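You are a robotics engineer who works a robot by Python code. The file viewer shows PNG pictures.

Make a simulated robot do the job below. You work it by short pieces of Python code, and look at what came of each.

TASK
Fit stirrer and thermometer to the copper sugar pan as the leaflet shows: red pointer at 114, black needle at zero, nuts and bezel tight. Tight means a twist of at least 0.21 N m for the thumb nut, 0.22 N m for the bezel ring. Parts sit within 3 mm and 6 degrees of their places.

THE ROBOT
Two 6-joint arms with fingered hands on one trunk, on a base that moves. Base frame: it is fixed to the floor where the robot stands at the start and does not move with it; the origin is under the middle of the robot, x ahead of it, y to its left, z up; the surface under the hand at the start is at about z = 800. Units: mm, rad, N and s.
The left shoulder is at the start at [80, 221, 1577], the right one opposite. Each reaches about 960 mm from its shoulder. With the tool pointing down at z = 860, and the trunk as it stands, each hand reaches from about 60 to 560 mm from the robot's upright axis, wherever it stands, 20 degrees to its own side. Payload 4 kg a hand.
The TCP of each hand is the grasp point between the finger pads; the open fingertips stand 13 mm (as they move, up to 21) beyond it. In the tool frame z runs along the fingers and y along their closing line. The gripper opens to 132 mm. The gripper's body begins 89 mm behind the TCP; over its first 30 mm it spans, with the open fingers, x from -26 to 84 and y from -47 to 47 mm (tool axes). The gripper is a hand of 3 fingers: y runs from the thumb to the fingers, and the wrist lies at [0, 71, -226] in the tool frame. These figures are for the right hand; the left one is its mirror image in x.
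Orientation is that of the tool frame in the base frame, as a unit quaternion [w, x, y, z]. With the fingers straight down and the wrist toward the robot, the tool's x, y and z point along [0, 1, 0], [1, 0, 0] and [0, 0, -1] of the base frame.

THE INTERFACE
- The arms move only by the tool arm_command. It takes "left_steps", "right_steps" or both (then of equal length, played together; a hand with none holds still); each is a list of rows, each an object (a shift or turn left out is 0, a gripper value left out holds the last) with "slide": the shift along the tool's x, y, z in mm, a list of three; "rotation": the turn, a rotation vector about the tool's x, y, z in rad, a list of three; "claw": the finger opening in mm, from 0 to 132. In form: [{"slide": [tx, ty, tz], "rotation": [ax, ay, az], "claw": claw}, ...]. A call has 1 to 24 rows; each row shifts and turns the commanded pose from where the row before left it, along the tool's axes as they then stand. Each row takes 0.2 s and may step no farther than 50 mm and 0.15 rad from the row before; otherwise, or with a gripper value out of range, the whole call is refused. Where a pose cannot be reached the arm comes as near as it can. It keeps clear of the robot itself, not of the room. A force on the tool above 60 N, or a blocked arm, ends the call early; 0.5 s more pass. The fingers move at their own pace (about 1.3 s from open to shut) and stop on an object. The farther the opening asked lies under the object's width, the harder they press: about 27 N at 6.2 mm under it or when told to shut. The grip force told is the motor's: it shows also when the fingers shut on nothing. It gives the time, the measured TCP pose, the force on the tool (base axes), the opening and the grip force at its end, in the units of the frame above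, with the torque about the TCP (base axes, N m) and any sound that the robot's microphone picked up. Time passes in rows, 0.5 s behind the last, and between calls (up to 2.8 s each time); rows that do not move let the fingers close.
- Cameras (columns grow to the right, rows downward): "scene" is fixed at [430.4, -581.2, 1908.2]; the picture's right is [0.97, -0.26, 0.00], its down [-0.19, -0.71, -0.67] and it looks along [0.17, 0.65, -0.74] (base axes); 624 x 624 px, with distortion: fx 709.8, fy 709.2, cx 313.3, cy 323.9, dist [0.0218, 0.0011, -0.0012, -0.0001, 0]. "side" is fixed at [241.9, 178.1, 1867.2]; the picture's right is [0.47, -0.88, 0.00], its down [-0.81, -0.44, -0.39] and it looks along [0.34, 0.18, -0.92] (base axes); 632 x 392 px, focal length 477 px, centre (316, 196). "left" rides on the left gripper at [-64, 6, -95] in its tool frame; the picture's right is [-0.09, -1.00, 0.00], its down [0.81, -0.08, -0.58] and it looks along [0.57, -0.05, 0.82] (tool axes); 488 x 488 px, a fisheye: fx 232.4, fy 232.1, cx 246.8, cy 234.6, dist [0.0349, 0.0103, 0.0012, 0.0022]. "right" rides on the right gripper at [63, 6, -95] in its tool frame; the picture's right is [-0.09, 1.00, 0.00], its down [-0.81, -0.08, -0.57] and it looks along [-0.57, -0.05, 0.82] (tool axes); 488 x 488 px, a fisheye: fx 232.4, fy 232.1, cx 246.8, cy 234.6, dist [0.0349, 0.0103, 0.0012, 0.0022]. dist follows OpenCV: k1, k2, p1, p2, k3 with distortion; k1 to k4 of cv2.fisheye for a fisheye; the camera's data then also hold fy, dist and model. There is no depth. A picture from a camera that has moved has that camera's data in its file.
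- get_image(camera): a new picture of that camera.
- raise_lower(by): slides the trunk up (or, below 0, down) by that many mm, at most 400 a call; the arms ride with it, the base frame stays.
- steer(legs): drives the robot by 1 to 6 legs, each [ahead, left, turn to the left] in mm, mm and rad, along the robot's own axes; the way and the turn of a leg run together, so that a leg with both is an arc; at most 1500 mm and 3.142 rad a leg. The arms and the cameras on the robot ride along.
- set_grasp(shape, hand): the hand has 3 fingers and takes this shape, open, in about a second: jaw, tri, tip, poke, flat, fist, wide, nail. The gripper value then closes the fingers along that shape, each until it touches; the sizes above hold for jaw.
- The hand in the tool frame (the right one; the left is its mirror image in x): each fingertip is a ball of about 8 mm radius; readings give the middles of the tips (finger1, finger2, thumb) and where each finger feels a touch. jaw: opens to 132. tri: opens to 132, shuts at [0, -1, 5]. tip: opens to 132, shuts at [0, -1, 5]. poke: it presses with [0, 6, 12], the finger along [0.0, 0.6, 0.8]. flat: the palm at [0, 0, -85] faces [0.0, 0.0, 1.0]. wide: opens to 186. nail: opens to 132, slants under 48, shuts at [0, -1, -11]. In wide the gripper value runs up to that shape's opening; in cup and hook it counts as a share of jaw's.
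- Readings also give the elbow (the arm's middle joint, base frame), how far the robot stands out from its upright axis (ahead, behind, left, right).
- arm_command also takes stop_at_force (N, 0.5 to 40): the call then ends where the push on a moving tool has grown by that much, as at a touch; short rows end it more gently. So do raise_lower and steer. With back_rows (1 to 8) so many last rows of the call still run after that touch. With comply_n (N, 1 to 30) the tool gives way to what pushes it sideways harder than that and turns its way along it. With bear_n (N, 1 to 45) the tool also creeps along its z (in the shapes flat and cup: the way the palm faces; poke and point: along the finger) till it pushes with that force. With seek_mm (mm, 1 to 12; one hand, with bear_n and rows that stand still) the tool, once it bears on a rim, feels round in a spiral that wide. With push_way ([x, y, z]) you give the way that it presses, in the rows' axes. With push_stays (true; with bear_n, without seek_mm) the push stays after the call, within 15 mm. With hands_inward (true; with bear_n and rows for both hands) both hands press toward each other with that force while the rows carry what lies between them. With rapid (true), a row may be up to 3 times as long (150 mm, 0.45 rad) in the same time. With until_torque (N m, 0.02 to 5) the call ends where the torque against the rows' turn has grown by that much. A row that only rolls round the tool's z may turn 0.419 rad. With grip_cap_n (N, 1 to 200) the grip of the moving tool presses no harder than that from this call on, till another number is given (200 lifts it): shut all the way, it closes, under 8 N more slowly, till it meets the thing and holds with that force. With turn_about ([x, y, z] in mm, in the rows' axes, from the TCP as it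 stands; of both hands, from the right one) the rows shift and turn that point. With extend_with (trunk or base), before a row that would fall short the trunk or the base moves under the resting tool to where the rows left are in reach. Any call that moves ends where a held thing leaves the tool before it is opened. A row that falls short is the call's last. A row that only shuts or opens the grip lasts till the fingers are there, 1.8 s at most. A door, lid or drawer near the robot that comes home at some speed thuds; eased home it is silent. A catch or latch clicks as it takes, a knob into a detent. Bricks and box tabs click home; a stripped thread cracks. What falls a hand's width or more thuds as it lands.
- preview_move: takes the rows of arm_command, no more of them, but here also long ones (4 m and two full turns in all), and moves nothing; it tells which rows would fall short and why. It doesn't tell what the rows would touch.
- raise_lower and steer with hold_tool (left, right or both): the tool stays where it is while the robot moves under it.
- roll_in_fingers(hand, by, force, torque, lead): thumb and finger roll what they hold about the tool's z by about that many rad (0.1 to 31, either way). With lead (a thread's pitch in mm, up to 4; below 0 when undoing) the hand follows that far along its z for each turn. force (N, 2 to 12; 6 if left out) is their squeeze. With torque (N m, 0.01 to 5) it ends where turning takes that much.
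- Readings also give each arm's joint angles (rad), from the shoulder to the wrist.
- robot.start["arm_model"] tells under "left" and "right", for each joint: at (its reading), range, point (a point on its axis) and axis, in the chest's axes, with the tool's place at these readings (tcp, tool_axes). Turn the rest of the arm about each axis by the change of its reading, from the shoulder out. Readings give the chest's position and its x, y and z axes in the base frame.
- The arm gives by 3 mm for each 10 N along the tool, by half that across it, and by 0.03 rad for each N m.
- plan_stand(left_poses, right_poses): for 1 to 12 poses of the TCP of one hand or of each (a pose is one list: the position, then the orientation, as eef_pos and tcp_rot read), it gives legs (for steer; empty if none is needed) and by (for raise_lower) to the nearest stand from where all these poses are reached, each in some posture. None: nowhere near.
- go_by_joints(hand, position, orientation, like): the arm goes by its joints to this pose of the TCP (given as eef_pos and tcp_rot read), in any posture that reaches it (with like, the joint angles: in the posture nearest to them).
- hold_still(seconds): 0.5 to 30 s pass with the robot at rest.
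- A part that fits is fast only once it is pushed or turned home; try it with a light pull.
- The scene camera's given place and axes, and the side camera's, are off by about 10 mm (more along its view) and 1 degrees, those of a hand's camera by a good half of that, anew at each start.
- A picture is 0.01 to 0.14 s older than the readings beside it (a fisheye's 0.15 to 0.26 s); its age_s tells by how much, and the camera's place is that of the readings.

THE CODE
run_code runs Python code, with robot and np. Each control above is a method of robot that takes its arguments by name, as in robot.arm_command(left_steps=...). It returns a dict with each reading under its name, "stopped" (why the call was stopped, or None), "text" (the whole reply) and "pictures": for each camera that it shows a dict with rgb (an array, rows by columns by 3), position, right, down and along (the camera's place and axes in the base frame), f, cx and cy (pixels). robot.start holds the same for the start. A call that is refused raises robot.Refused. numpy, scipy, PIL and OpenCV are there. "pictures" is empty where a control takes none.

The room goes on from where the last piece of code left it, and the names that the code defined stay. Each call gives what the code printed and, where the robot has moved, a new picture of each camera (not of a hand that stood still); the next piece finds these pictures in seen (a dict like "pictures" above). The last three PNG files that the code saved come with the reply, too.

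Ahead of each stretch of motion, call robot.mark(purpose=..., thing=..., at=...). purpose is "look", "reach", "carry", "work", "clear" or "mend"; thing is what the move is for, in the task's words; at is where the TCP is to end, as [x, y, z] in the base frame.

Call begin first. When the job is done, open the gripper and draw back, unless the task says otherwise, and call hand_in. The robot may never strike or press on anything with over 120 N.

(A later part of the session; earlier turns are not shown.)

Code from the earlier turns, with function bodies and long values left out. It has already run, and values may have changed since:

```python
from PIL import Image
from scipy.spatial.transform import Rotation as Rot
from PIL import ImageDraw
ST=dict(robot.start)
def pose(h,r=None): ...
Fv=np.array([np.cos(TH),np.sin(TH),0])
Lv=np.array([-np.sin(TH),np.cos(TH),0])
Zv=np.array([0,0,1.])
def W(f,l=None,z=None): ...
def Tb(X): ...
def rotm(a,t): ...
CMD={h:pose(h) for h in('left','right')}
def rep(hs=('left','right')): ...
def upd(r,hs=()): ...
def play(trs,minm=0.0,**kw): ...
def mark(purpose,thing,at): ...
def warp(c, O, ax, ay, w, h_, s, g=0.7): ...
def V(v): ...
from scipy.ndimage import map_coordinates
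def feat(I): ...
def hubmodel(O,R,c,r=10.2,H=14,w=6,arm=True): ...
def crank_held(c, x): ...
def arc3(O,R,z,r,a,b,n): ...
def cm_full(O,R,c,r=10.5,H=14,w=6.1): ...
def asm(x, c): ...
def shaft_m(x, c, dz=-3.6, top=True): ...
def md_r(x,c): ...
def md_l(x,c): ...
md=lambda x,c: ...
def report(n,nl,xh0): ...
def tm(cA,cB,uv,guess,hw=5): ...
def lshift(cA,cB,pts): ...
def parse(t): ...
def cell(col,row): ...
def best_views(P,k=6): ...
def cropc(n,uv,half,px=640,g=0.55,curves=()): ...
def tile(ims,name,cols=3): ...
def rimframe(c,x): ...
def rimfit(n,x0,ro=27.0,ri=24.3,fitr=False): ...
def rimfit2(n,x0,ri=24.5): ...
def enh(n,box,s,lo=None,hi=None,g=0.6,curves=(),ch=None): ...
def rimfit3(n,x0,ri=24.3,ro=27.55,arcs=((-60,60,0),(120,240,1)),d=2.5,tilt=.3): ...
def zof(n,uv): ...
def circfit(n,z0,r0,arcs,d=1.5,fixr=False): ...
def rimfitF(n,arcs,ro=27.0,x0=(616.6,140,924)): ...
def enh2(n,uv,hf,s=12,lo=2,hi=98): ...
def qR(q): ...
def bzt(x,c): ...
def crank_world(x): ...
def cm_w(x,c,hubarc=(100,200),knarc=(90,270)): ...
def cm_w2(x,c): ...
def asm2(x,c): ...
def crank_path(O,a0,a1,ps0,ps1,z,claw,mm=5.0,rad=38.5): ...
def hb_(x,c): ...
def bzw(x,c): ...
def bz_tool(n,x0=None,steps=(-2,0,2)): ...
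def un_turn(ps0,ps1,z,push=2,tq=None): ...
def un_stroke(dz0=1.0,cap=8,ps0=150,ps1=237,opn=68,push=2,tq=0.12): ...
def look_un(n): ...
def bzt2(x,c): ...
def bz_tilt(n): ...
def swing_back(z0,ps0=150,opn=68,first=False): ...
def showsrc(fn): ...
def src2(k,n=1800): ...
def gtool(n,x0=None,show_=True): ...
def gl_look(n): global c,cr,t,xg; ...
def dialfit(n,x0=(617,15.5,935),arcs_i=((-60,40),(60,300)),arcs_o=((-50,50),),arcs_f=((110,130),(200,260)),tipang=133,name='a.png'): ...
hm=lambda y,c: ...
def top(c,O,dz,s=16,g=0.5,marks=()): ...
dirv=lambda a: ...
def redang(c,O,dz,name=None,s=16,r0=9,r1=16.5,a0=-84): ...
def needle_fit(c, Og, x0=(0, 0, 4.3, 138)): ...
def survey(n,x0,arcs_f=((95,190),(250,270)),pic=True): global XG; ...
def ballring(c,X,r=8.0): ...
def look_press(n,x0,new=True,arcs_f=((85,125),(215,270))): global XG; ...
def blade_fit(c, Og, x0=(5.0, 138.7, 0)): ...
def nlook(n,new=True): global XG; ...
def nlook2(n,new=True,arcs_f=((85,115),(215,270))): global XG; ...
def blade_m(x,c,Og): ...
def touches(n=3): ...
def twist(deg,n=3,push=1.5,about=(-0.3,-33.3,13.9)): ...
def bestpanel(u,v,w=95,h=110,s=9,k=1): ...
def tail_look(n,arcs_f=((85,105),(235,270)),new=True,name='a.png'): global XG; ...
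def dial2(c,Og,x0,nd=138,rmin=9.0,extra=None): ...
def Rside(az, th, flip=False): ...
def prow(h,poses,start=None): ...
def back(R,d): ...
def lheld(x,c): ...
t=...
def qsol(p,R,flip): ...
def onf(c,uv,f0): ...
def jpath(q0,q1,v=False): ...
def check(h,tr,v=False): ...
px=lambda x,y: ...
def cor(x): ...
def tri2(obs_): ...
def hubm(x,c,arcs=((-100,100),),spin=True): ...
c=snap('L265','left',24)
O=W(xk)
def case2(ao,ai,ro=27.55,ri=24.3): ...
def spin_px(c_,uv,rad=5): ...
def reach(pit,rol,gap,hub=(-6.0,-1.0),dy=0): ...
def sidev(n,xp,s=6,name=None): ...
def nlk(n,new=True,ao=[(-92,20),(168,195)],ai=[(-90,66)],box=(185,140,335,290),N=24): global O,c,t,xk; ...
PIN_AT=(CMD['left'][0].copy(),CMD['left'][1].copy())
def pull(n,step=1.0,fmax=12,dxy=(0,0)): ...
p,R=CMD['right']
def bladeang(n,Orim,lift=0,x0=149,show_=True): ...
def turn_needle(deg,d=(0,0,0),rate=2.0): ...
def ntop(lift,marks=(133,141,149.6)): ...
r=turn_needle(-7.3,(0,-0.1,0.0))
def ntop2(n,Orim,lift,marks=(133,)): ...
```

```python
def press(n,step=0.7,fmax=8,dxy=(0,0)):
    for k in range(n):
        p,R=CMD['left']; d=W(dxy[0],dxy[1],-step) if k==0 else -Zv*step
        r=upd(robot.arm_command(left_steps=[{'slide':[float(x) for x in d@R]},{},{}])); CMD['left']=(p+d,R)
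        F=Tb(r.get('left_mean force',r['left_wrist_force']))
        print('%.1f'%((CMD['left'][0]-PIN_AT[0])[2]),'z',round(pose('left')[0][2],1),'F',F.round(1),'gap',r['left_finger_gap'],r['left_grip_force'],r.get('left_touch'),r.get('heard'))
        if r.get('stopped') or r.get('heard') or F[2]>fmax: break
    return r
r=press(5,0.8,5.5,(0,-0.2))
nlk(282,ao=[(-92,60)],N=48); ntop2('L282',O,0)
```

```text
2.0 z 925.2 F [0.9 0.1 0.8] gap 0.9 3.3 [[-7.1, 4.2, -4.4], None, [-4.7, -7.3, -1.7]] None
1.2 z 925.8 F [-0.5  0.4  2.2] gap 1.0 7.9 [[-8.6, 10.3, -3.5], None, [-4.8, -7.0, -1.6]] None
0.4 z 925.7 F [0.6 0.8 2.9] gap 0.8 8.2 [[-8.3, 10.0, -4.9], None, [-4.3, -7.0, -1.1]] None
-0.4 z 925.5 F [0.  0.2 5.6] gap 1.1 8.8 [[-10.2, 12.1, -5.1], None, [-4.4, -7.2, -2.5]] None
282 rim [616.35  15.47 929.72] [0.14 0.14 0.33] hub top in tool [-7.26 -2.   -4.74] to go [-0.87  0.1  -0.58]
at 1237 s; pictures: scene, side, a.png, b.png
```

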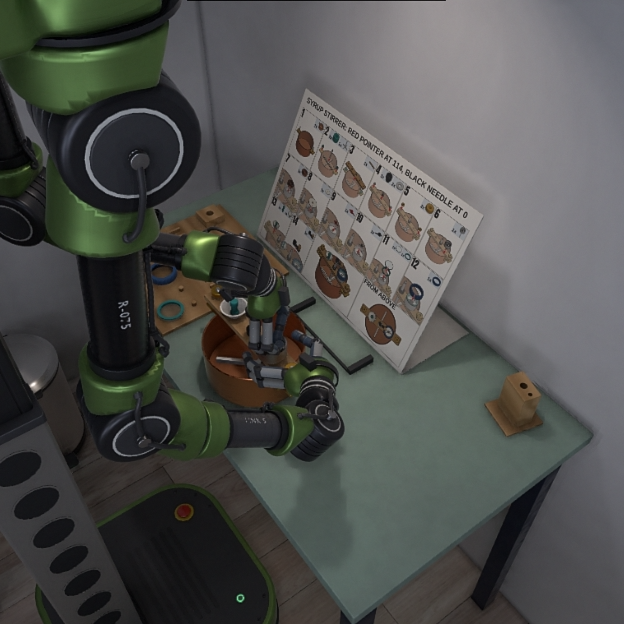

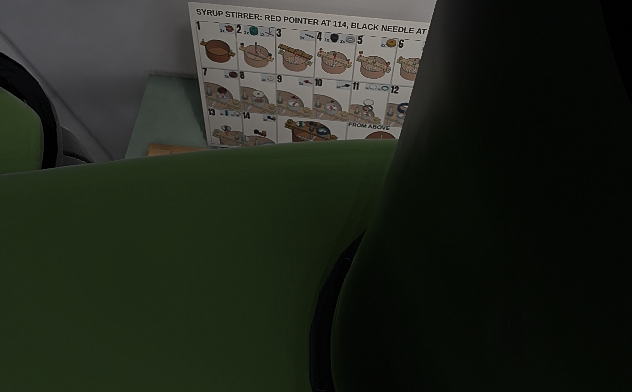

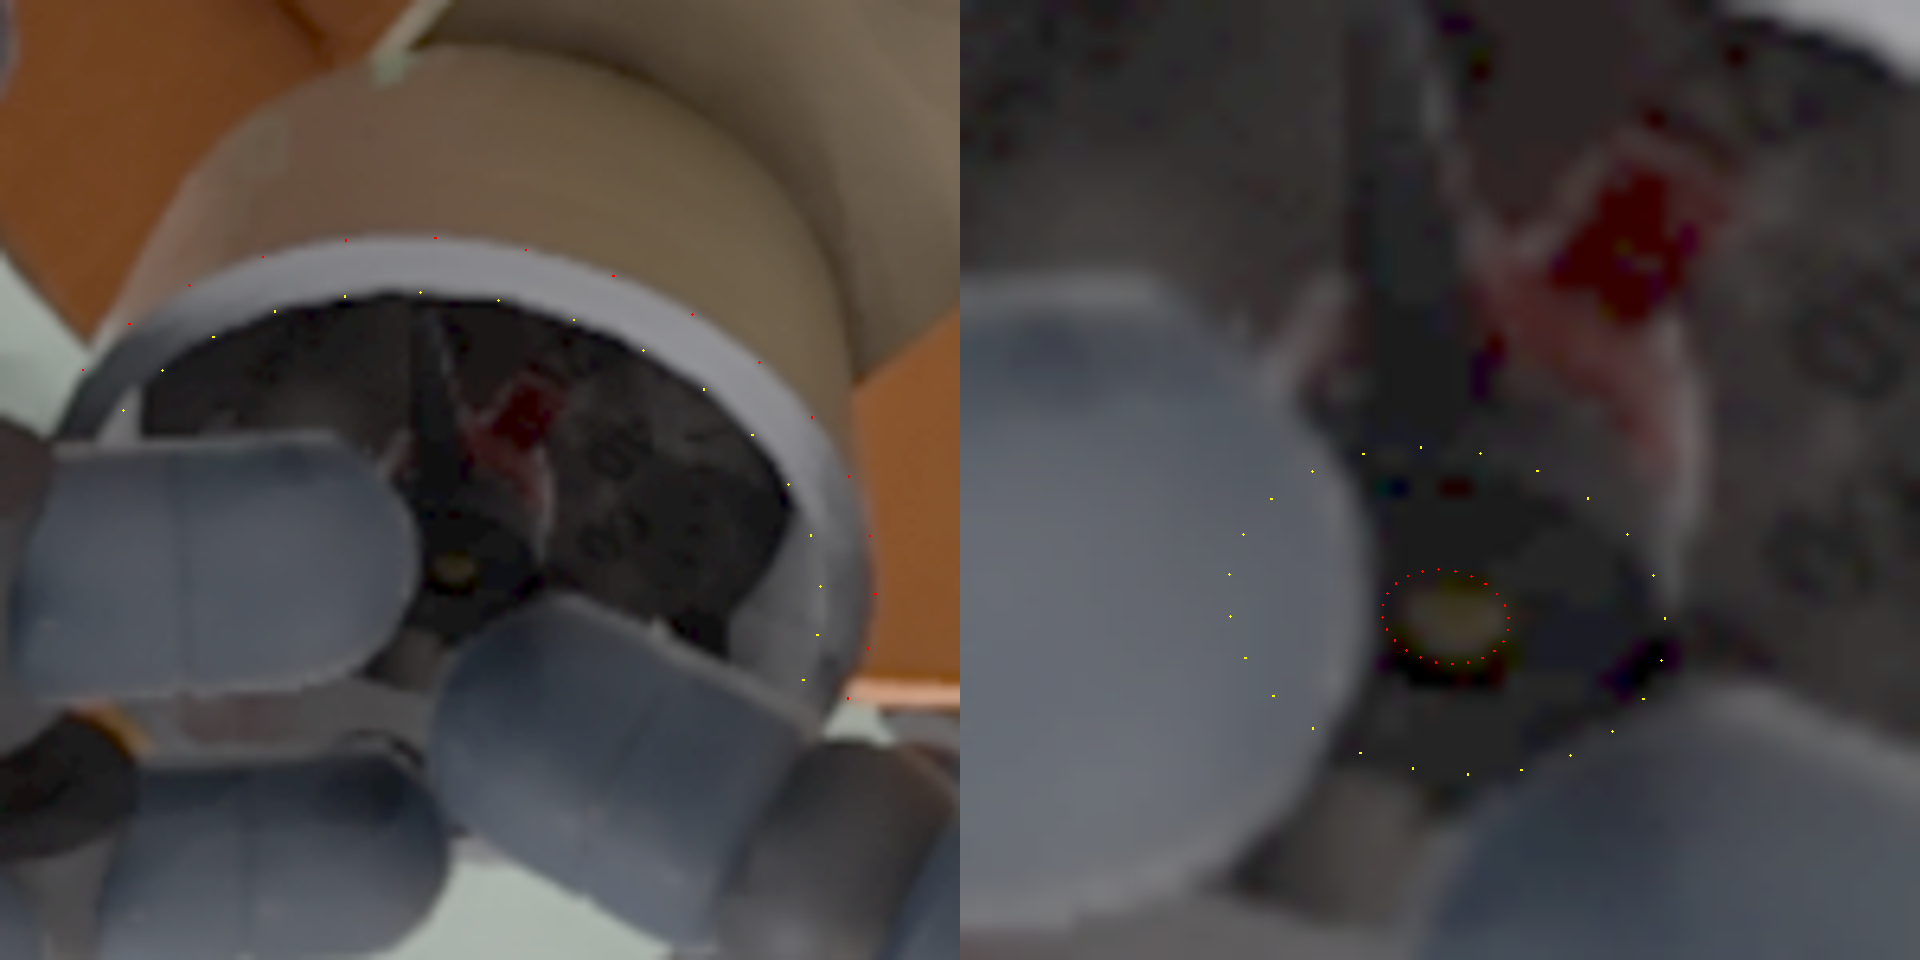

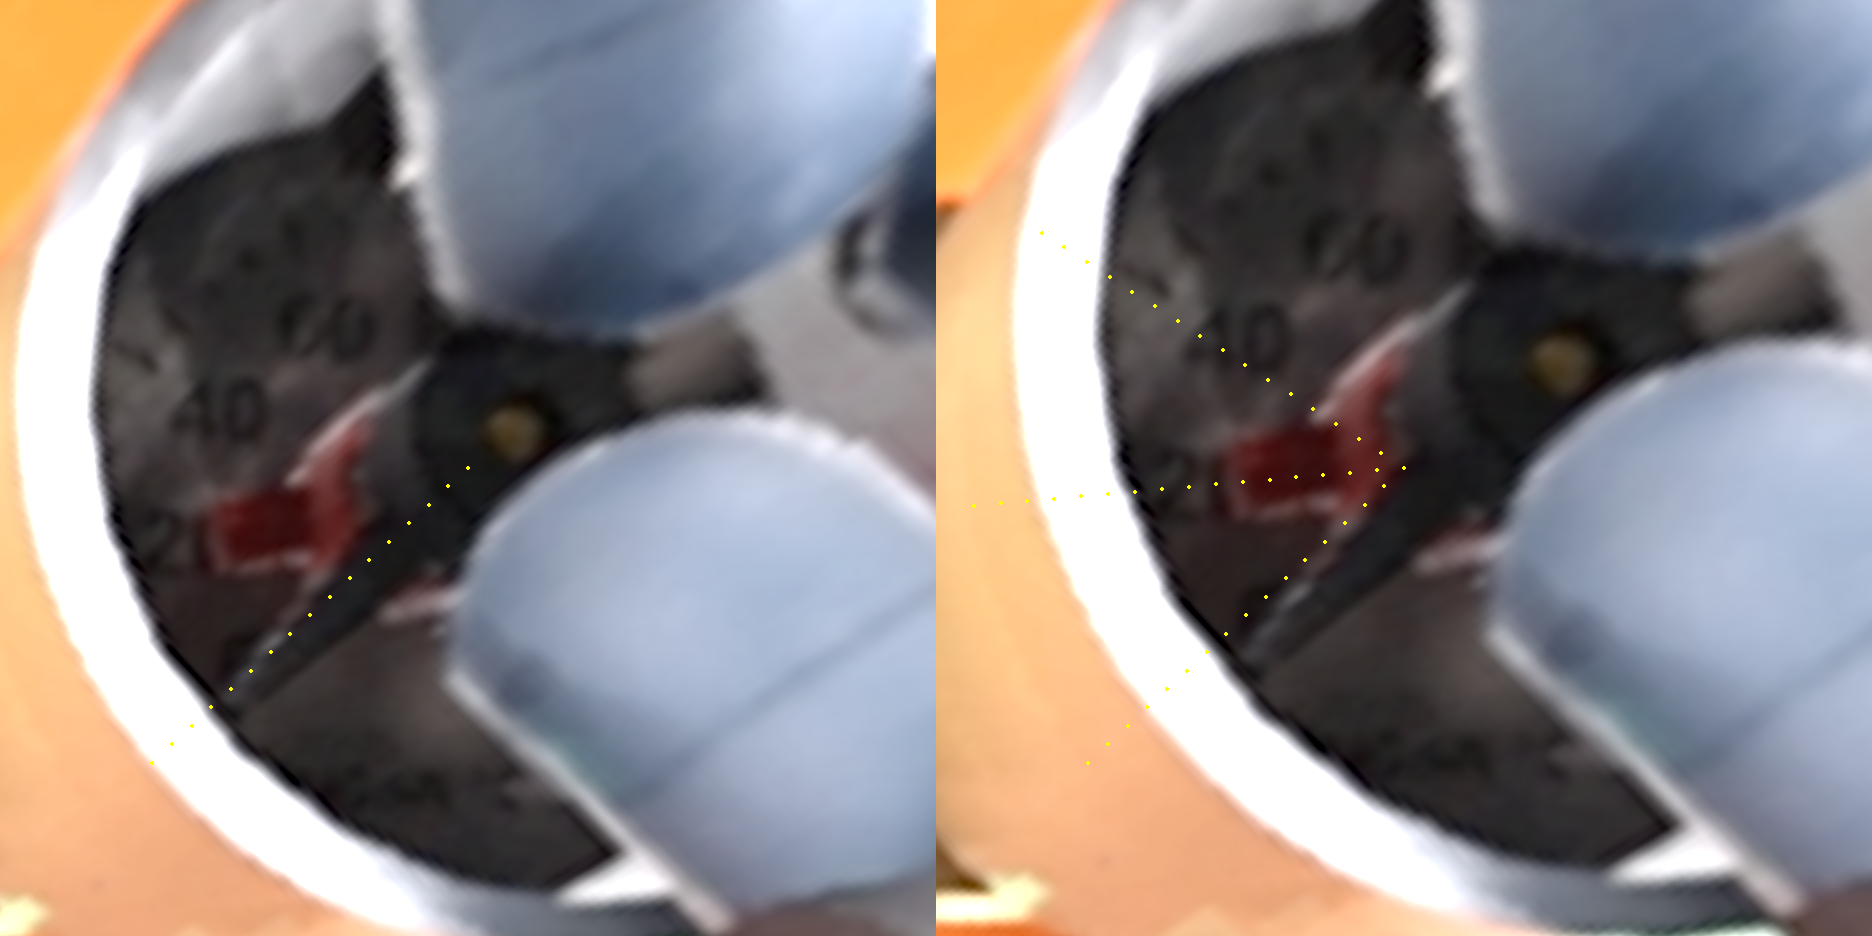

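```python
p,R=CMD['left']; piv=np.array([-12,22,-5.5])
for k in range(2):
    p,R=CMD['left']; Q=R@Rot.from_rotvec(np.radians([-1.0,0,0])).as_matrix(); p1=p+R@piv-Q@piv-Zv*0.3
    r=play({'left':[(p1,Q,0)]*4}); print(ST['left_fingertips'],r.get('left_touch'),Tb(r['left_mean force']).round(1),r.get('heard'))
    if r.get('heard'): break
nlk(283,ao=[(-92,60)],N=48); ntop2('L283',O,0)
```

```text
left T [621.5   8.1 925.3] psi -147.9 tilt 13.4 d_cmd [3.  0.8 3.9] 0.3 deg F [-0.5 -0.2  5.2] Tq [0.02 0.1  0.  ] gap 1.1 grip 7.8
[[-12.5, 10.8, -10.9], [12.1, 5.1, -12.9], [-0.6, -9.7, -13.2]] [[-10.2, 10.6, -4.8], None, [-5.2, -6.9, -2.8]] [-0.8  0.3  6.1] None
left T [621.6   7.3 923.5] psi -148.0 tilt 14.3 d_cmd [3.2 0.1 2.8] 0.7 deg F [-0.2  2.5  8. ] Tq [ 0.04  0.06 -0.02] gap 1.0 grip 8.0
[[-12.5, 10.8, -10.9], [12.1, 5.1, -12.9], [-0.3, -9.4, -11.8]] [[-7.3, 7.6, -4.0], None, [-5.4, -6.8, -3.1]] [0.4 2.2 8. ] None
283 rim [616.21  15.   928.55] [0.11 0.14 0.31] hub top in tool [-7.05 -1.75 -4.91] to go [-0.98 -0.17 -0.32]
at 1239 s; pictures: scene, side, a.png, b.png
```

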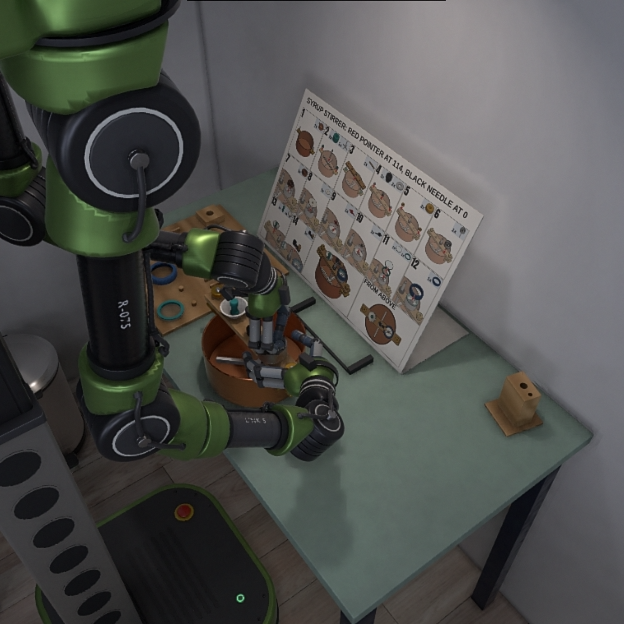

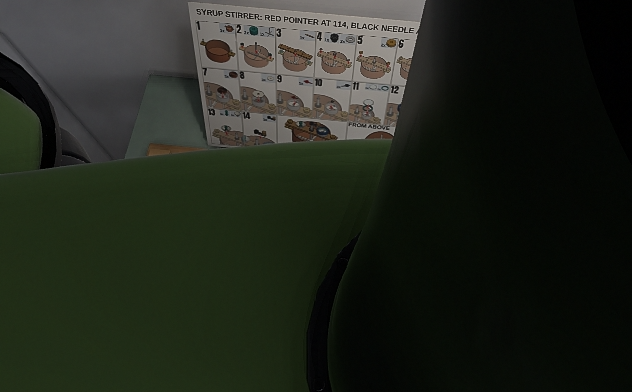

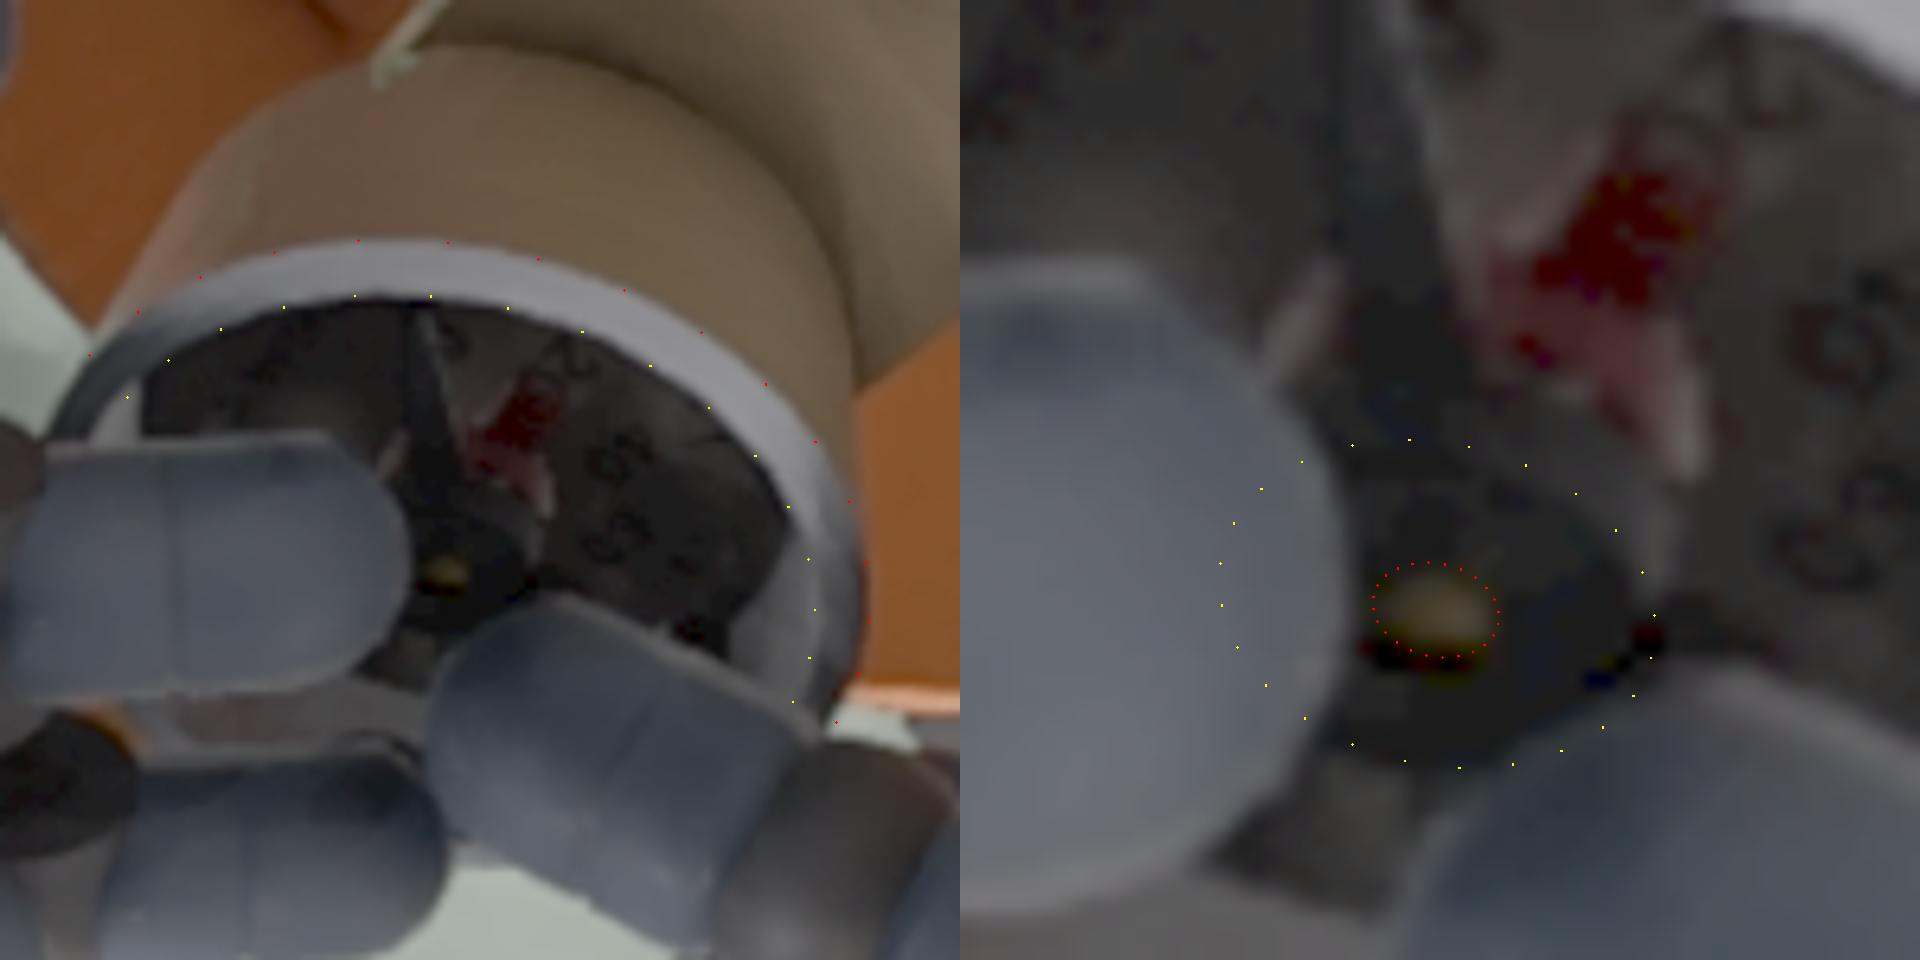

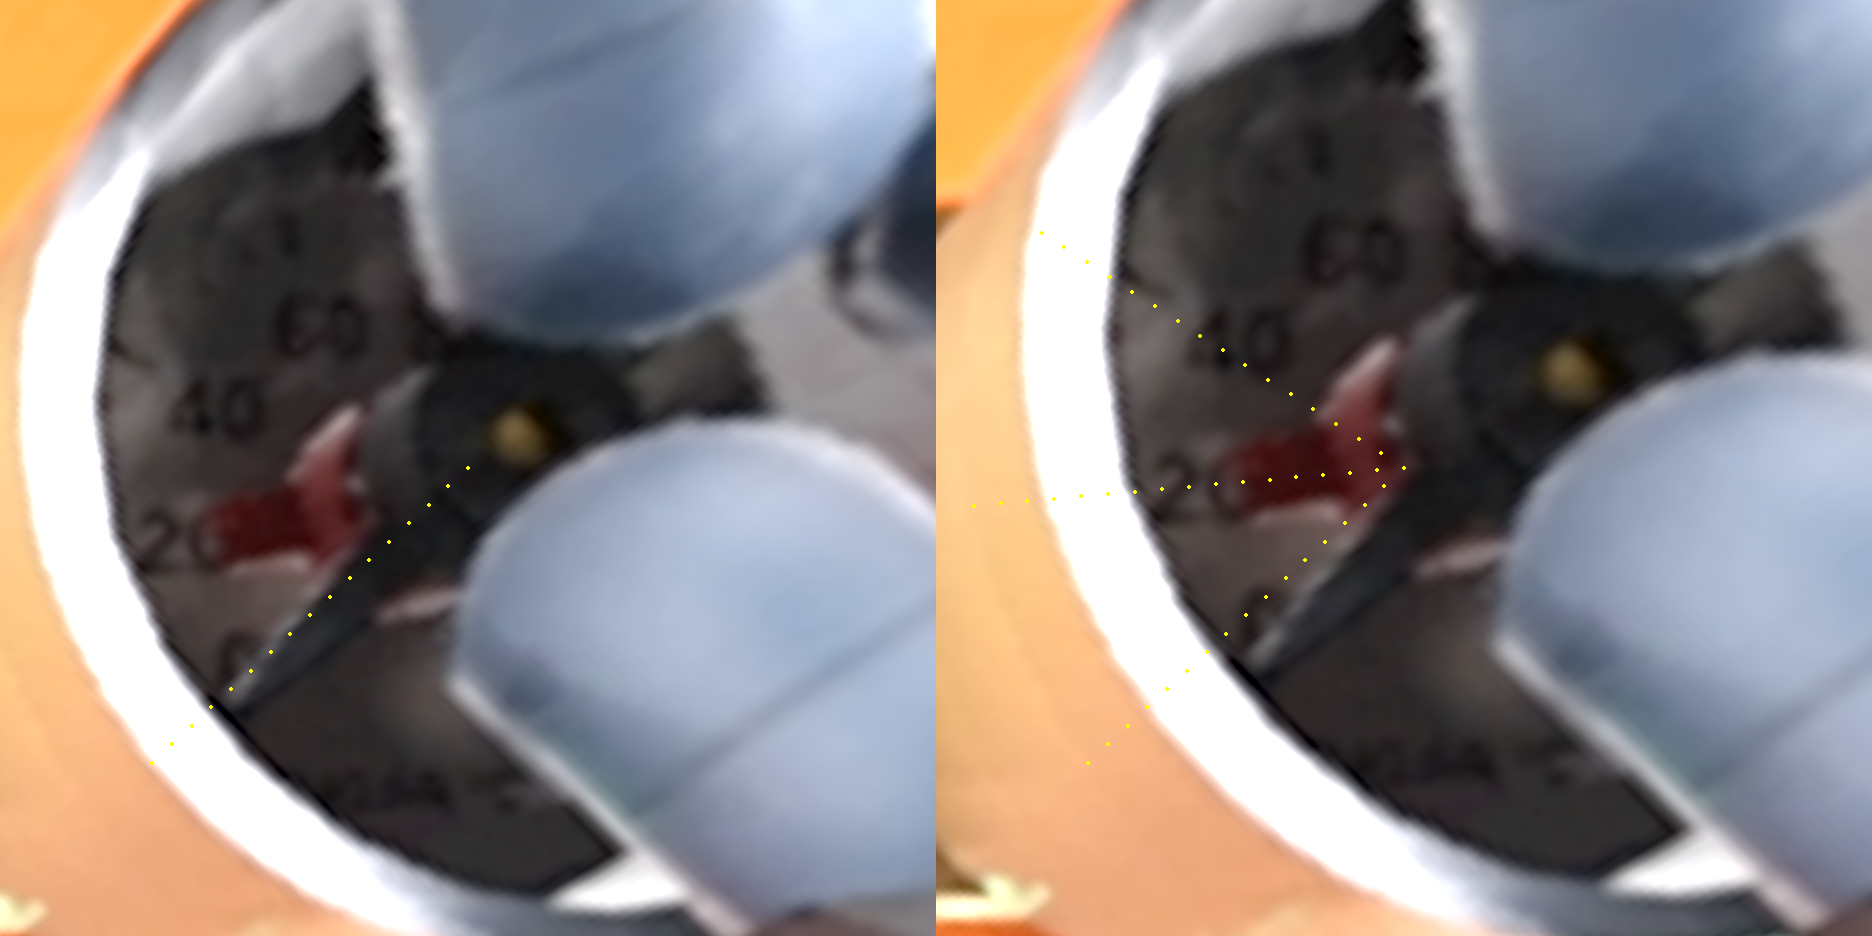

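```python
def step(d,n=1,hold=2):
    p,R=CMD['left']; d=W(d); r=upd(robot.arm_command(left_steps=[{'slide':[float(x) for x in d@R/n]}]*n+[{}]*hold)); CMD['left']=(p+d,R)
    F=Tb(r.get('left_mean force',r['left_wrist_force']))
    print('dz %.1f'%((CMD['left'][0]-PIN_AT[0])[2]),Tb(pose('left')[0]).round(1),'F',F.round(1),'gap',r['left_finger_gap'],r['left_grip_force'],r.get('left_touch'),r.get('heard')); return r,F
mark('mend','black needle',CMD['left'][0]+Zv*12)
r,F=step((0,0.3,4.6),4,3)
nlk(284,ao=[(-92,60)],N=48); ntop2('L284',O,1.5)
```

```text
dz 2.9 [621.    7.3 926.2] F [0.3 0.4 0.6] gap 0.2 7.8 [[-6.7, 3.7, -3.8], None, [-5.4, -7.0, -2.2]] None
284 rim [617.1   15.19 931.24] [0.13 0.16 0.35] hub top in tool [-6.8  -2.76 -3.07] to go [-0.08 -0.28 -2.22]
at 1241 s; pictures: scene, side, a.png, b.png
```

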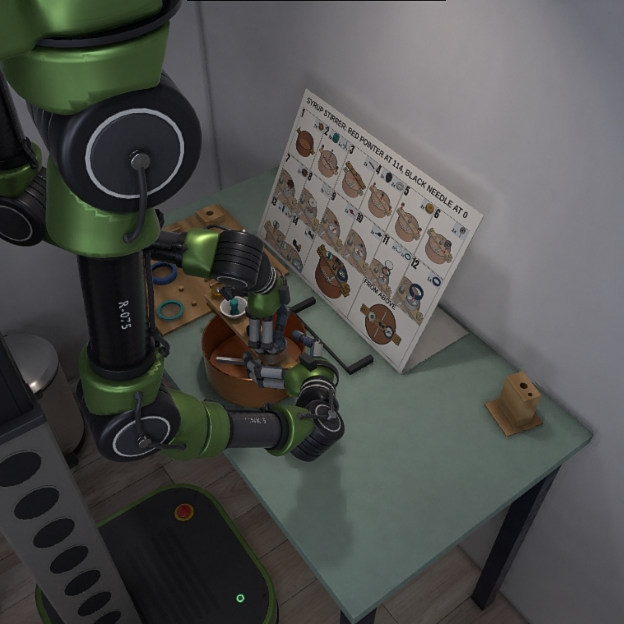

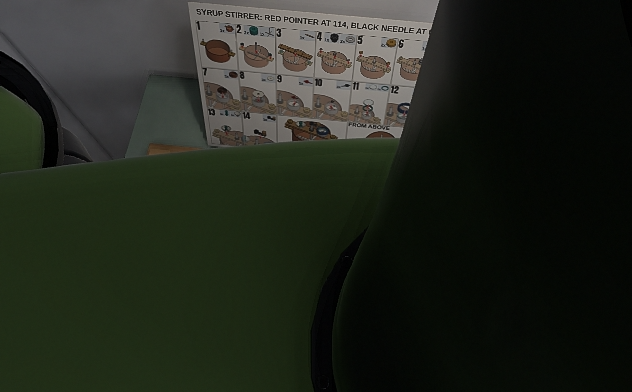

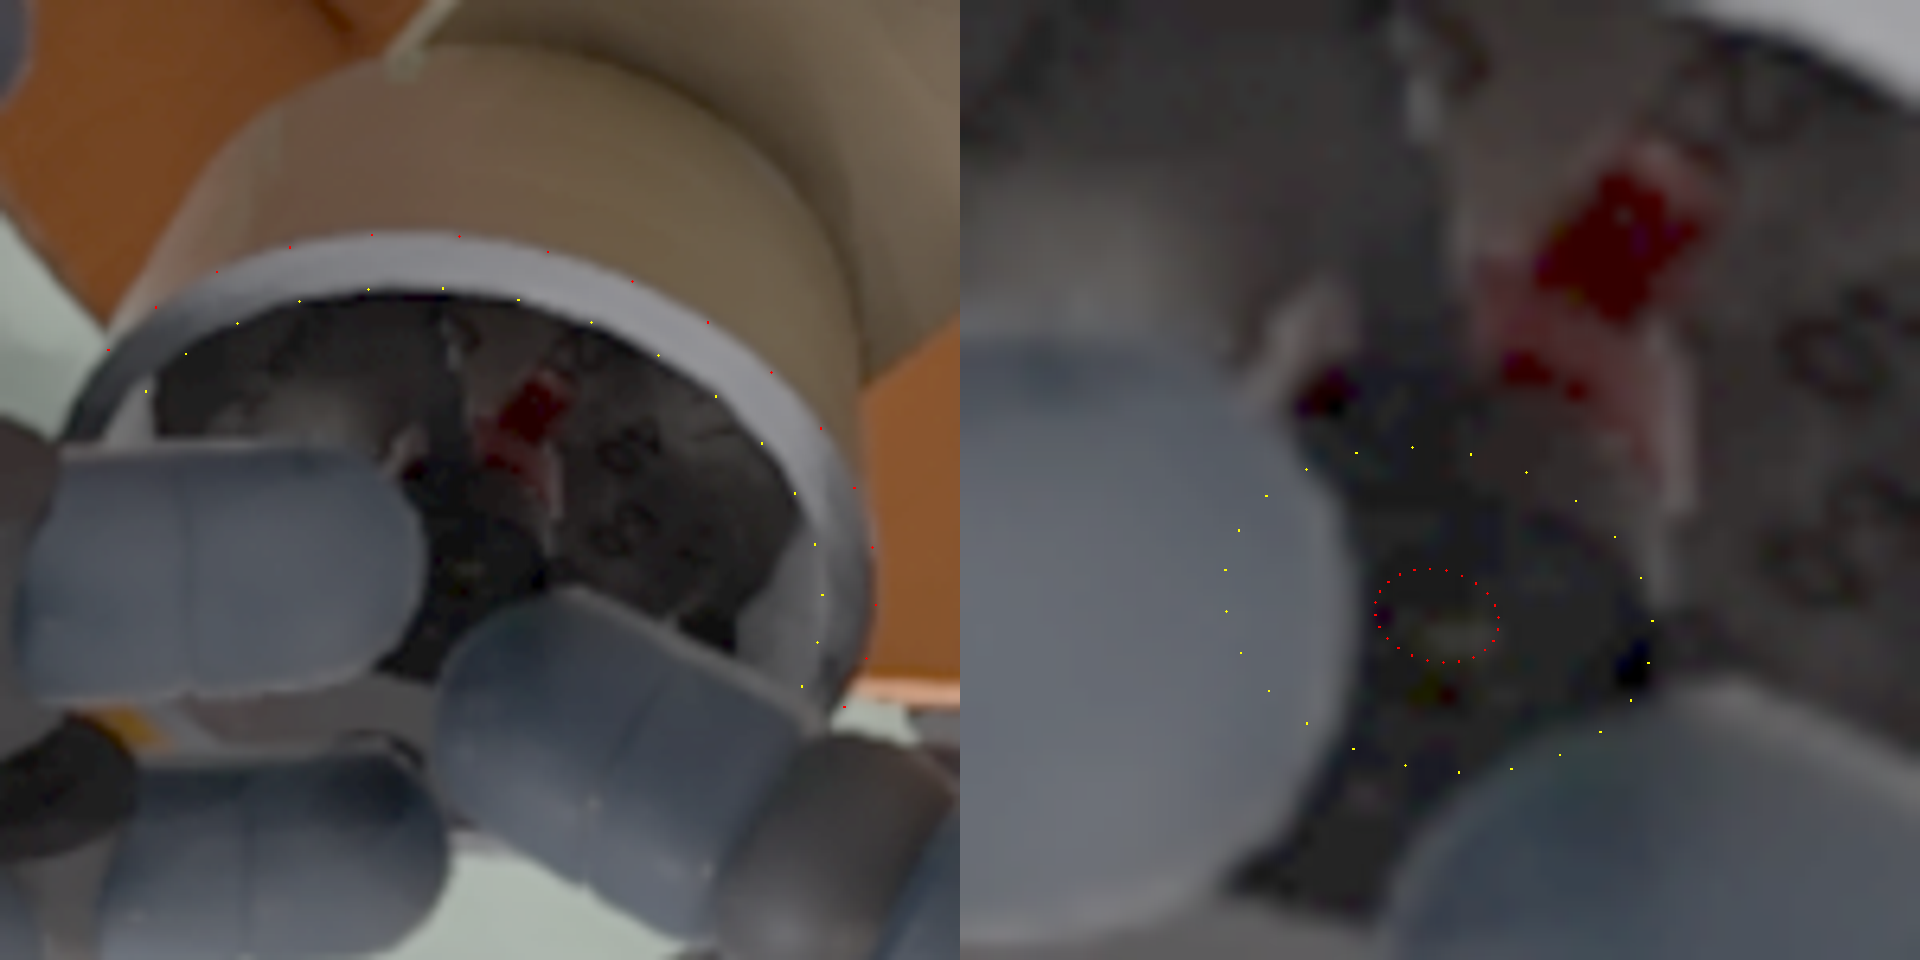

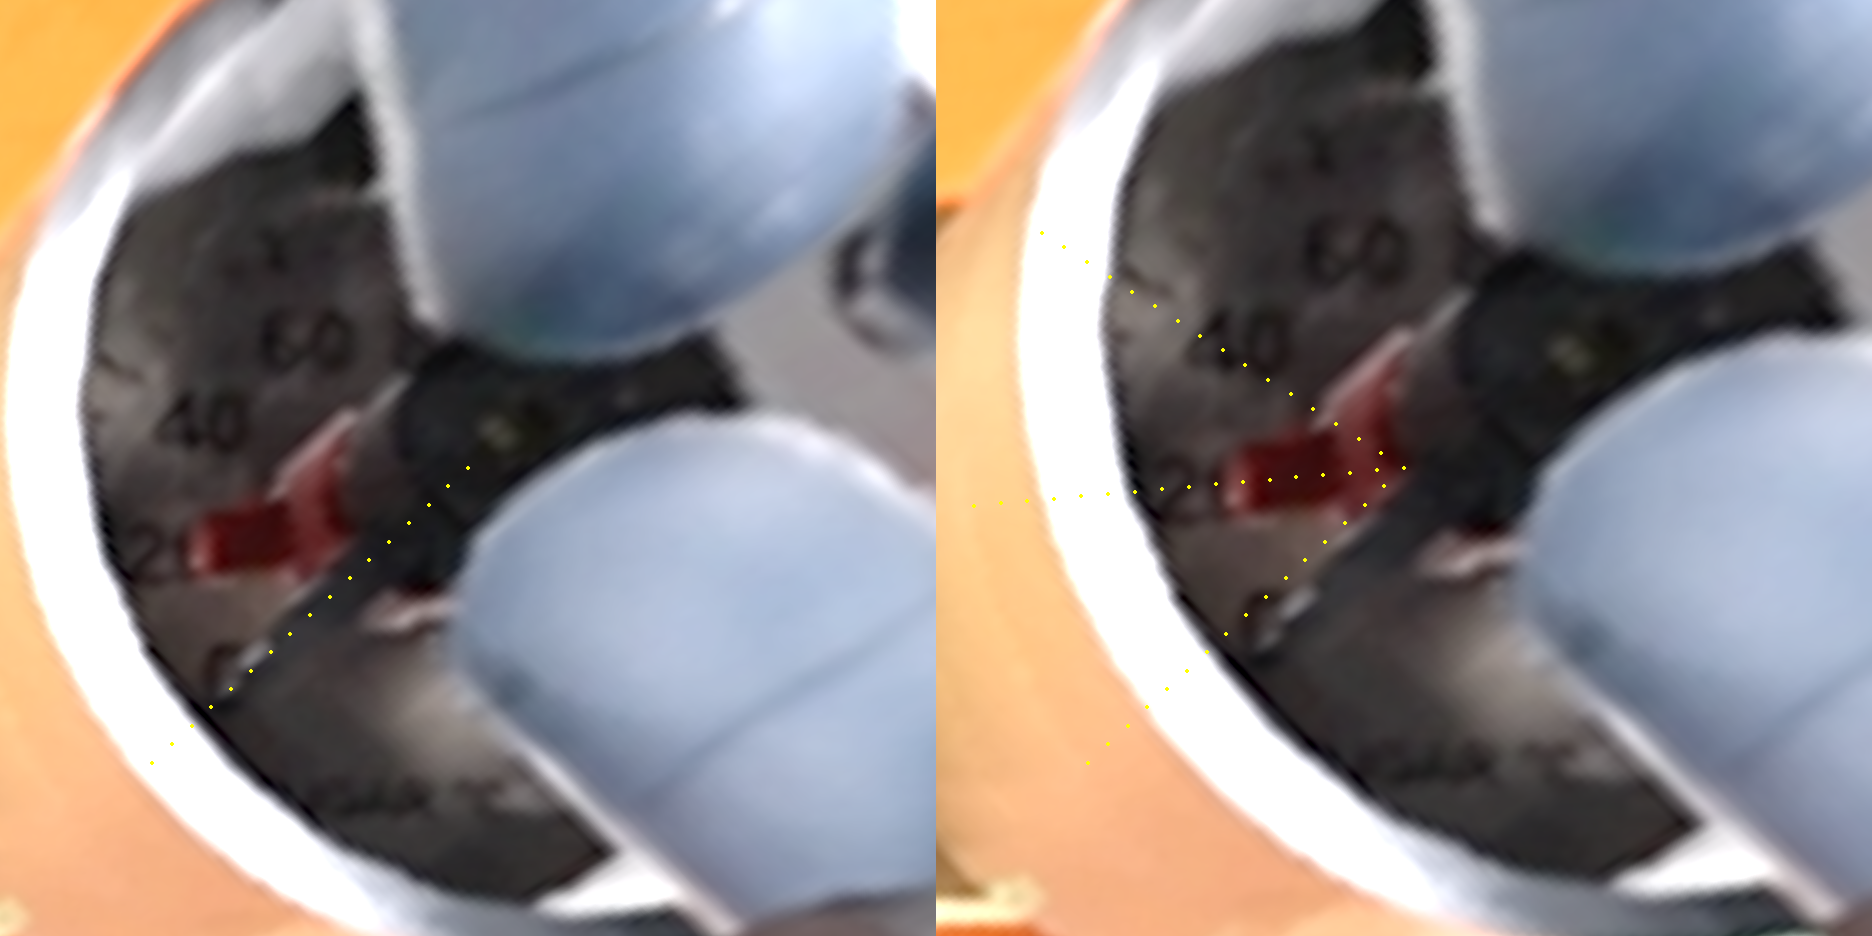

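```python
ON_T=t.copy(); ON_R=c['tool'][1].copy(); upT=Zv@ON_R
NEEDLE=ON_T+upT*1.85   # hub top in the tool, as measured by the rim fit
def noff():
    d=(NEEDLE-t)@c['tool'][1].T; print('needle hub top - spindle tip (table)',Tb(d).round(2)); return Tb(d)
r,F=step((0.05,0.05,2.4),3,2)
nlk(285,ao=[(-92,60)],N=48); d=noff(); ntop2('L285',O,d[2])
```

```text
dz 5.3 [618.6   8.8 927.3] F [ 1.  -0.2 -0.2] gap 0.2 8.3 [[-7.3, 4.0, -3.0], None, [-5.4, -6.8, -1.9]] None
285 rim [616.79  15.21 932.45] [0.13 0.15 0.33] hub top in tool [-7.18 -2.64 -1.89] to go [-0.44 -0.31 -3.41]
needle hub top - spindle tip (table) [0.36 0.03 3.04]
at 1243 s; pictures: scene, side, a.png, b.png
```

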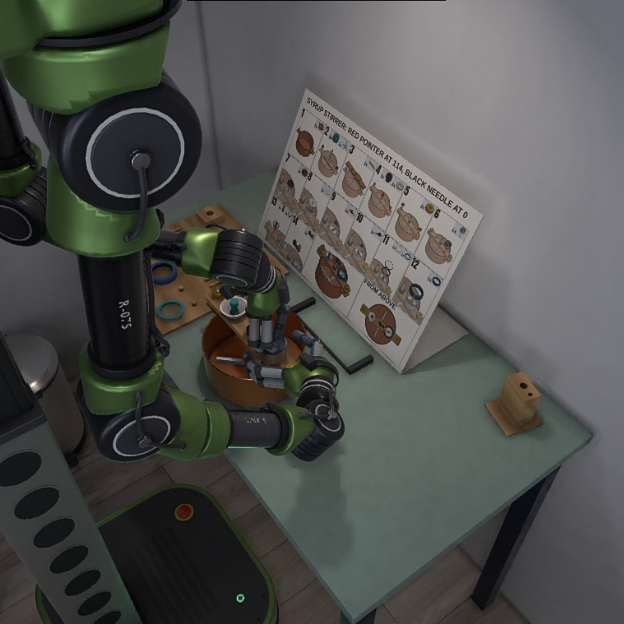

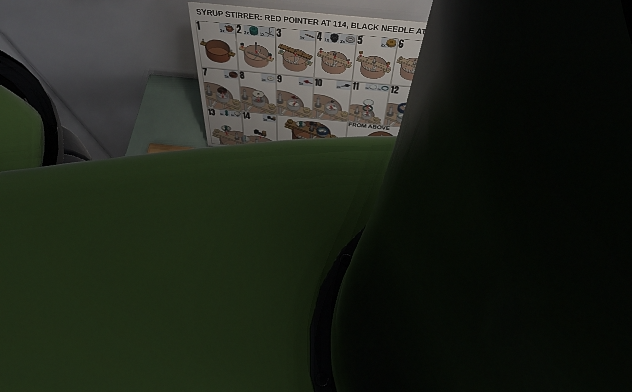

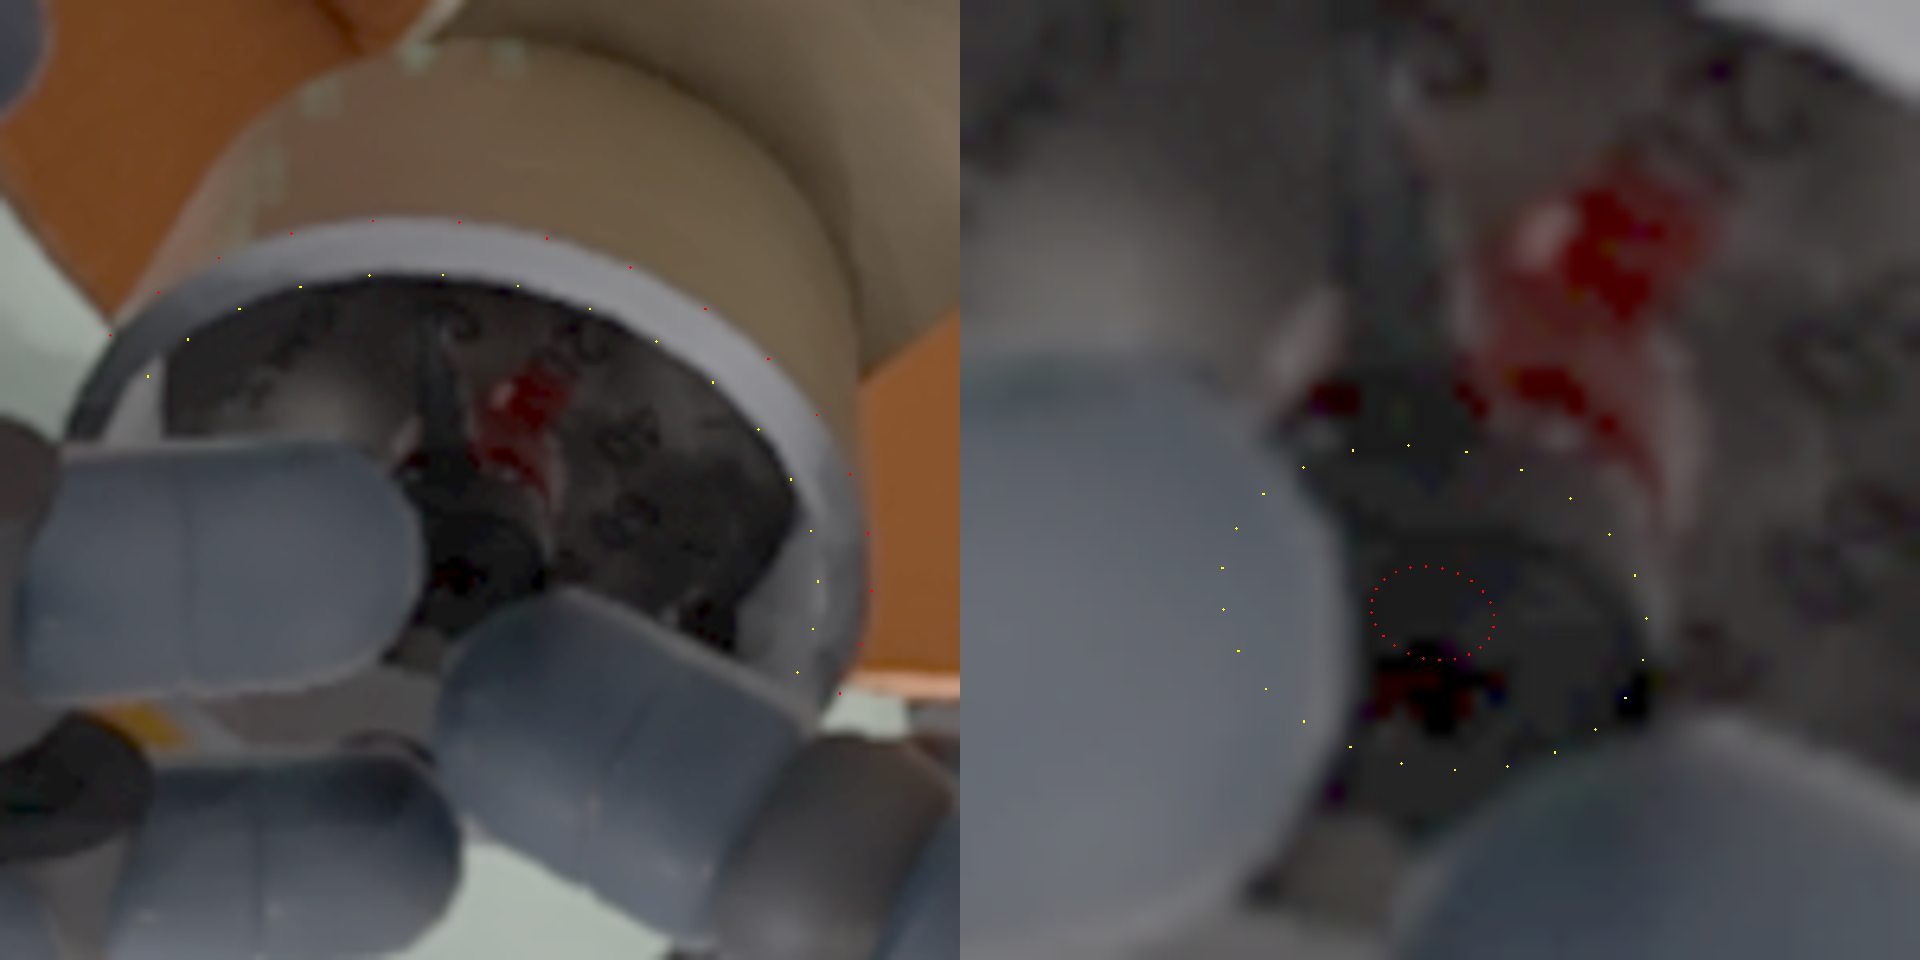

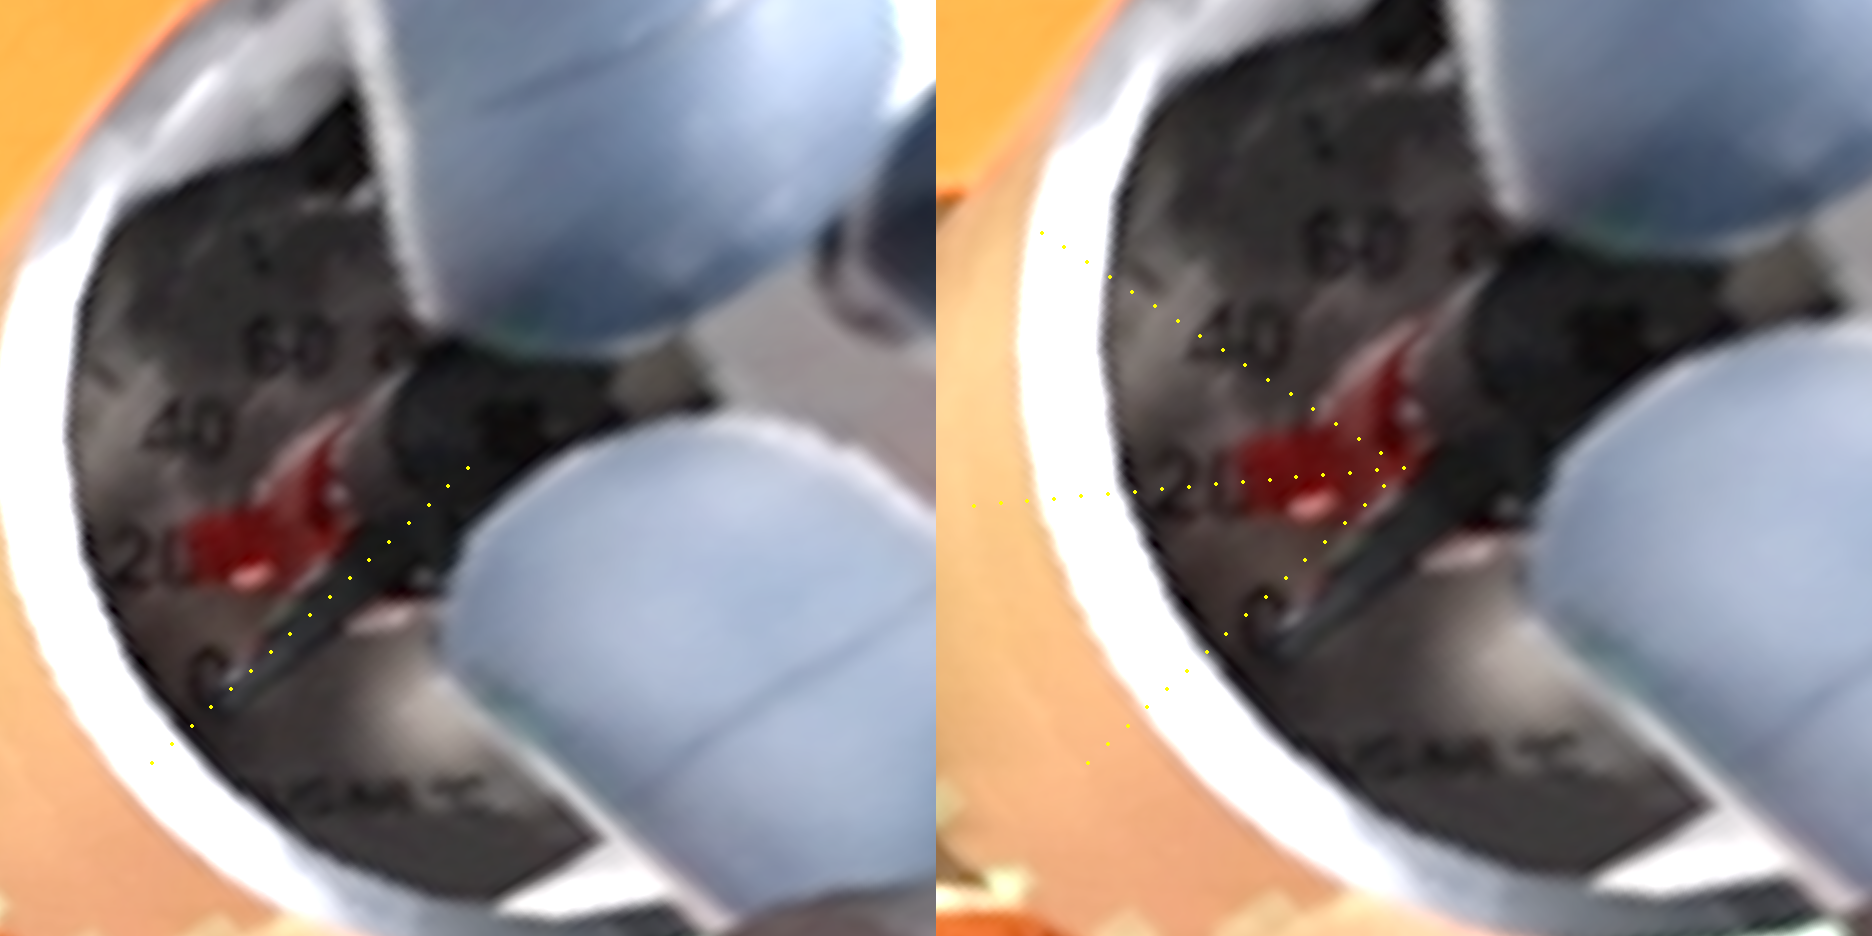

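```python
r,F=step((0,0,2.7),3,1)
nlk(286,ao=[(-92,60)],N=48); d=noff(); ntop2('L286',O,d[2])
```

```text
dz 8.0 [620.    8.7 930.1] F [-0.2 -1.2 -0.6] gap 0.2 8.0 [[-7.7, 4.4, -3.9], None, [-4.8, -6.8, -2.8]] None
286 rim [617.29  15.83 933.44] [0.14 0.14 0.34] hub top in tool [-7.71 -3.67 -0.41] to go [ 0.05  0.31 -5.12]
needle hub top - spindle tip (table) [-0.14 -0.6   4.75]
at 1243 s; pictures: scene, left, side, a.png, b.png
```

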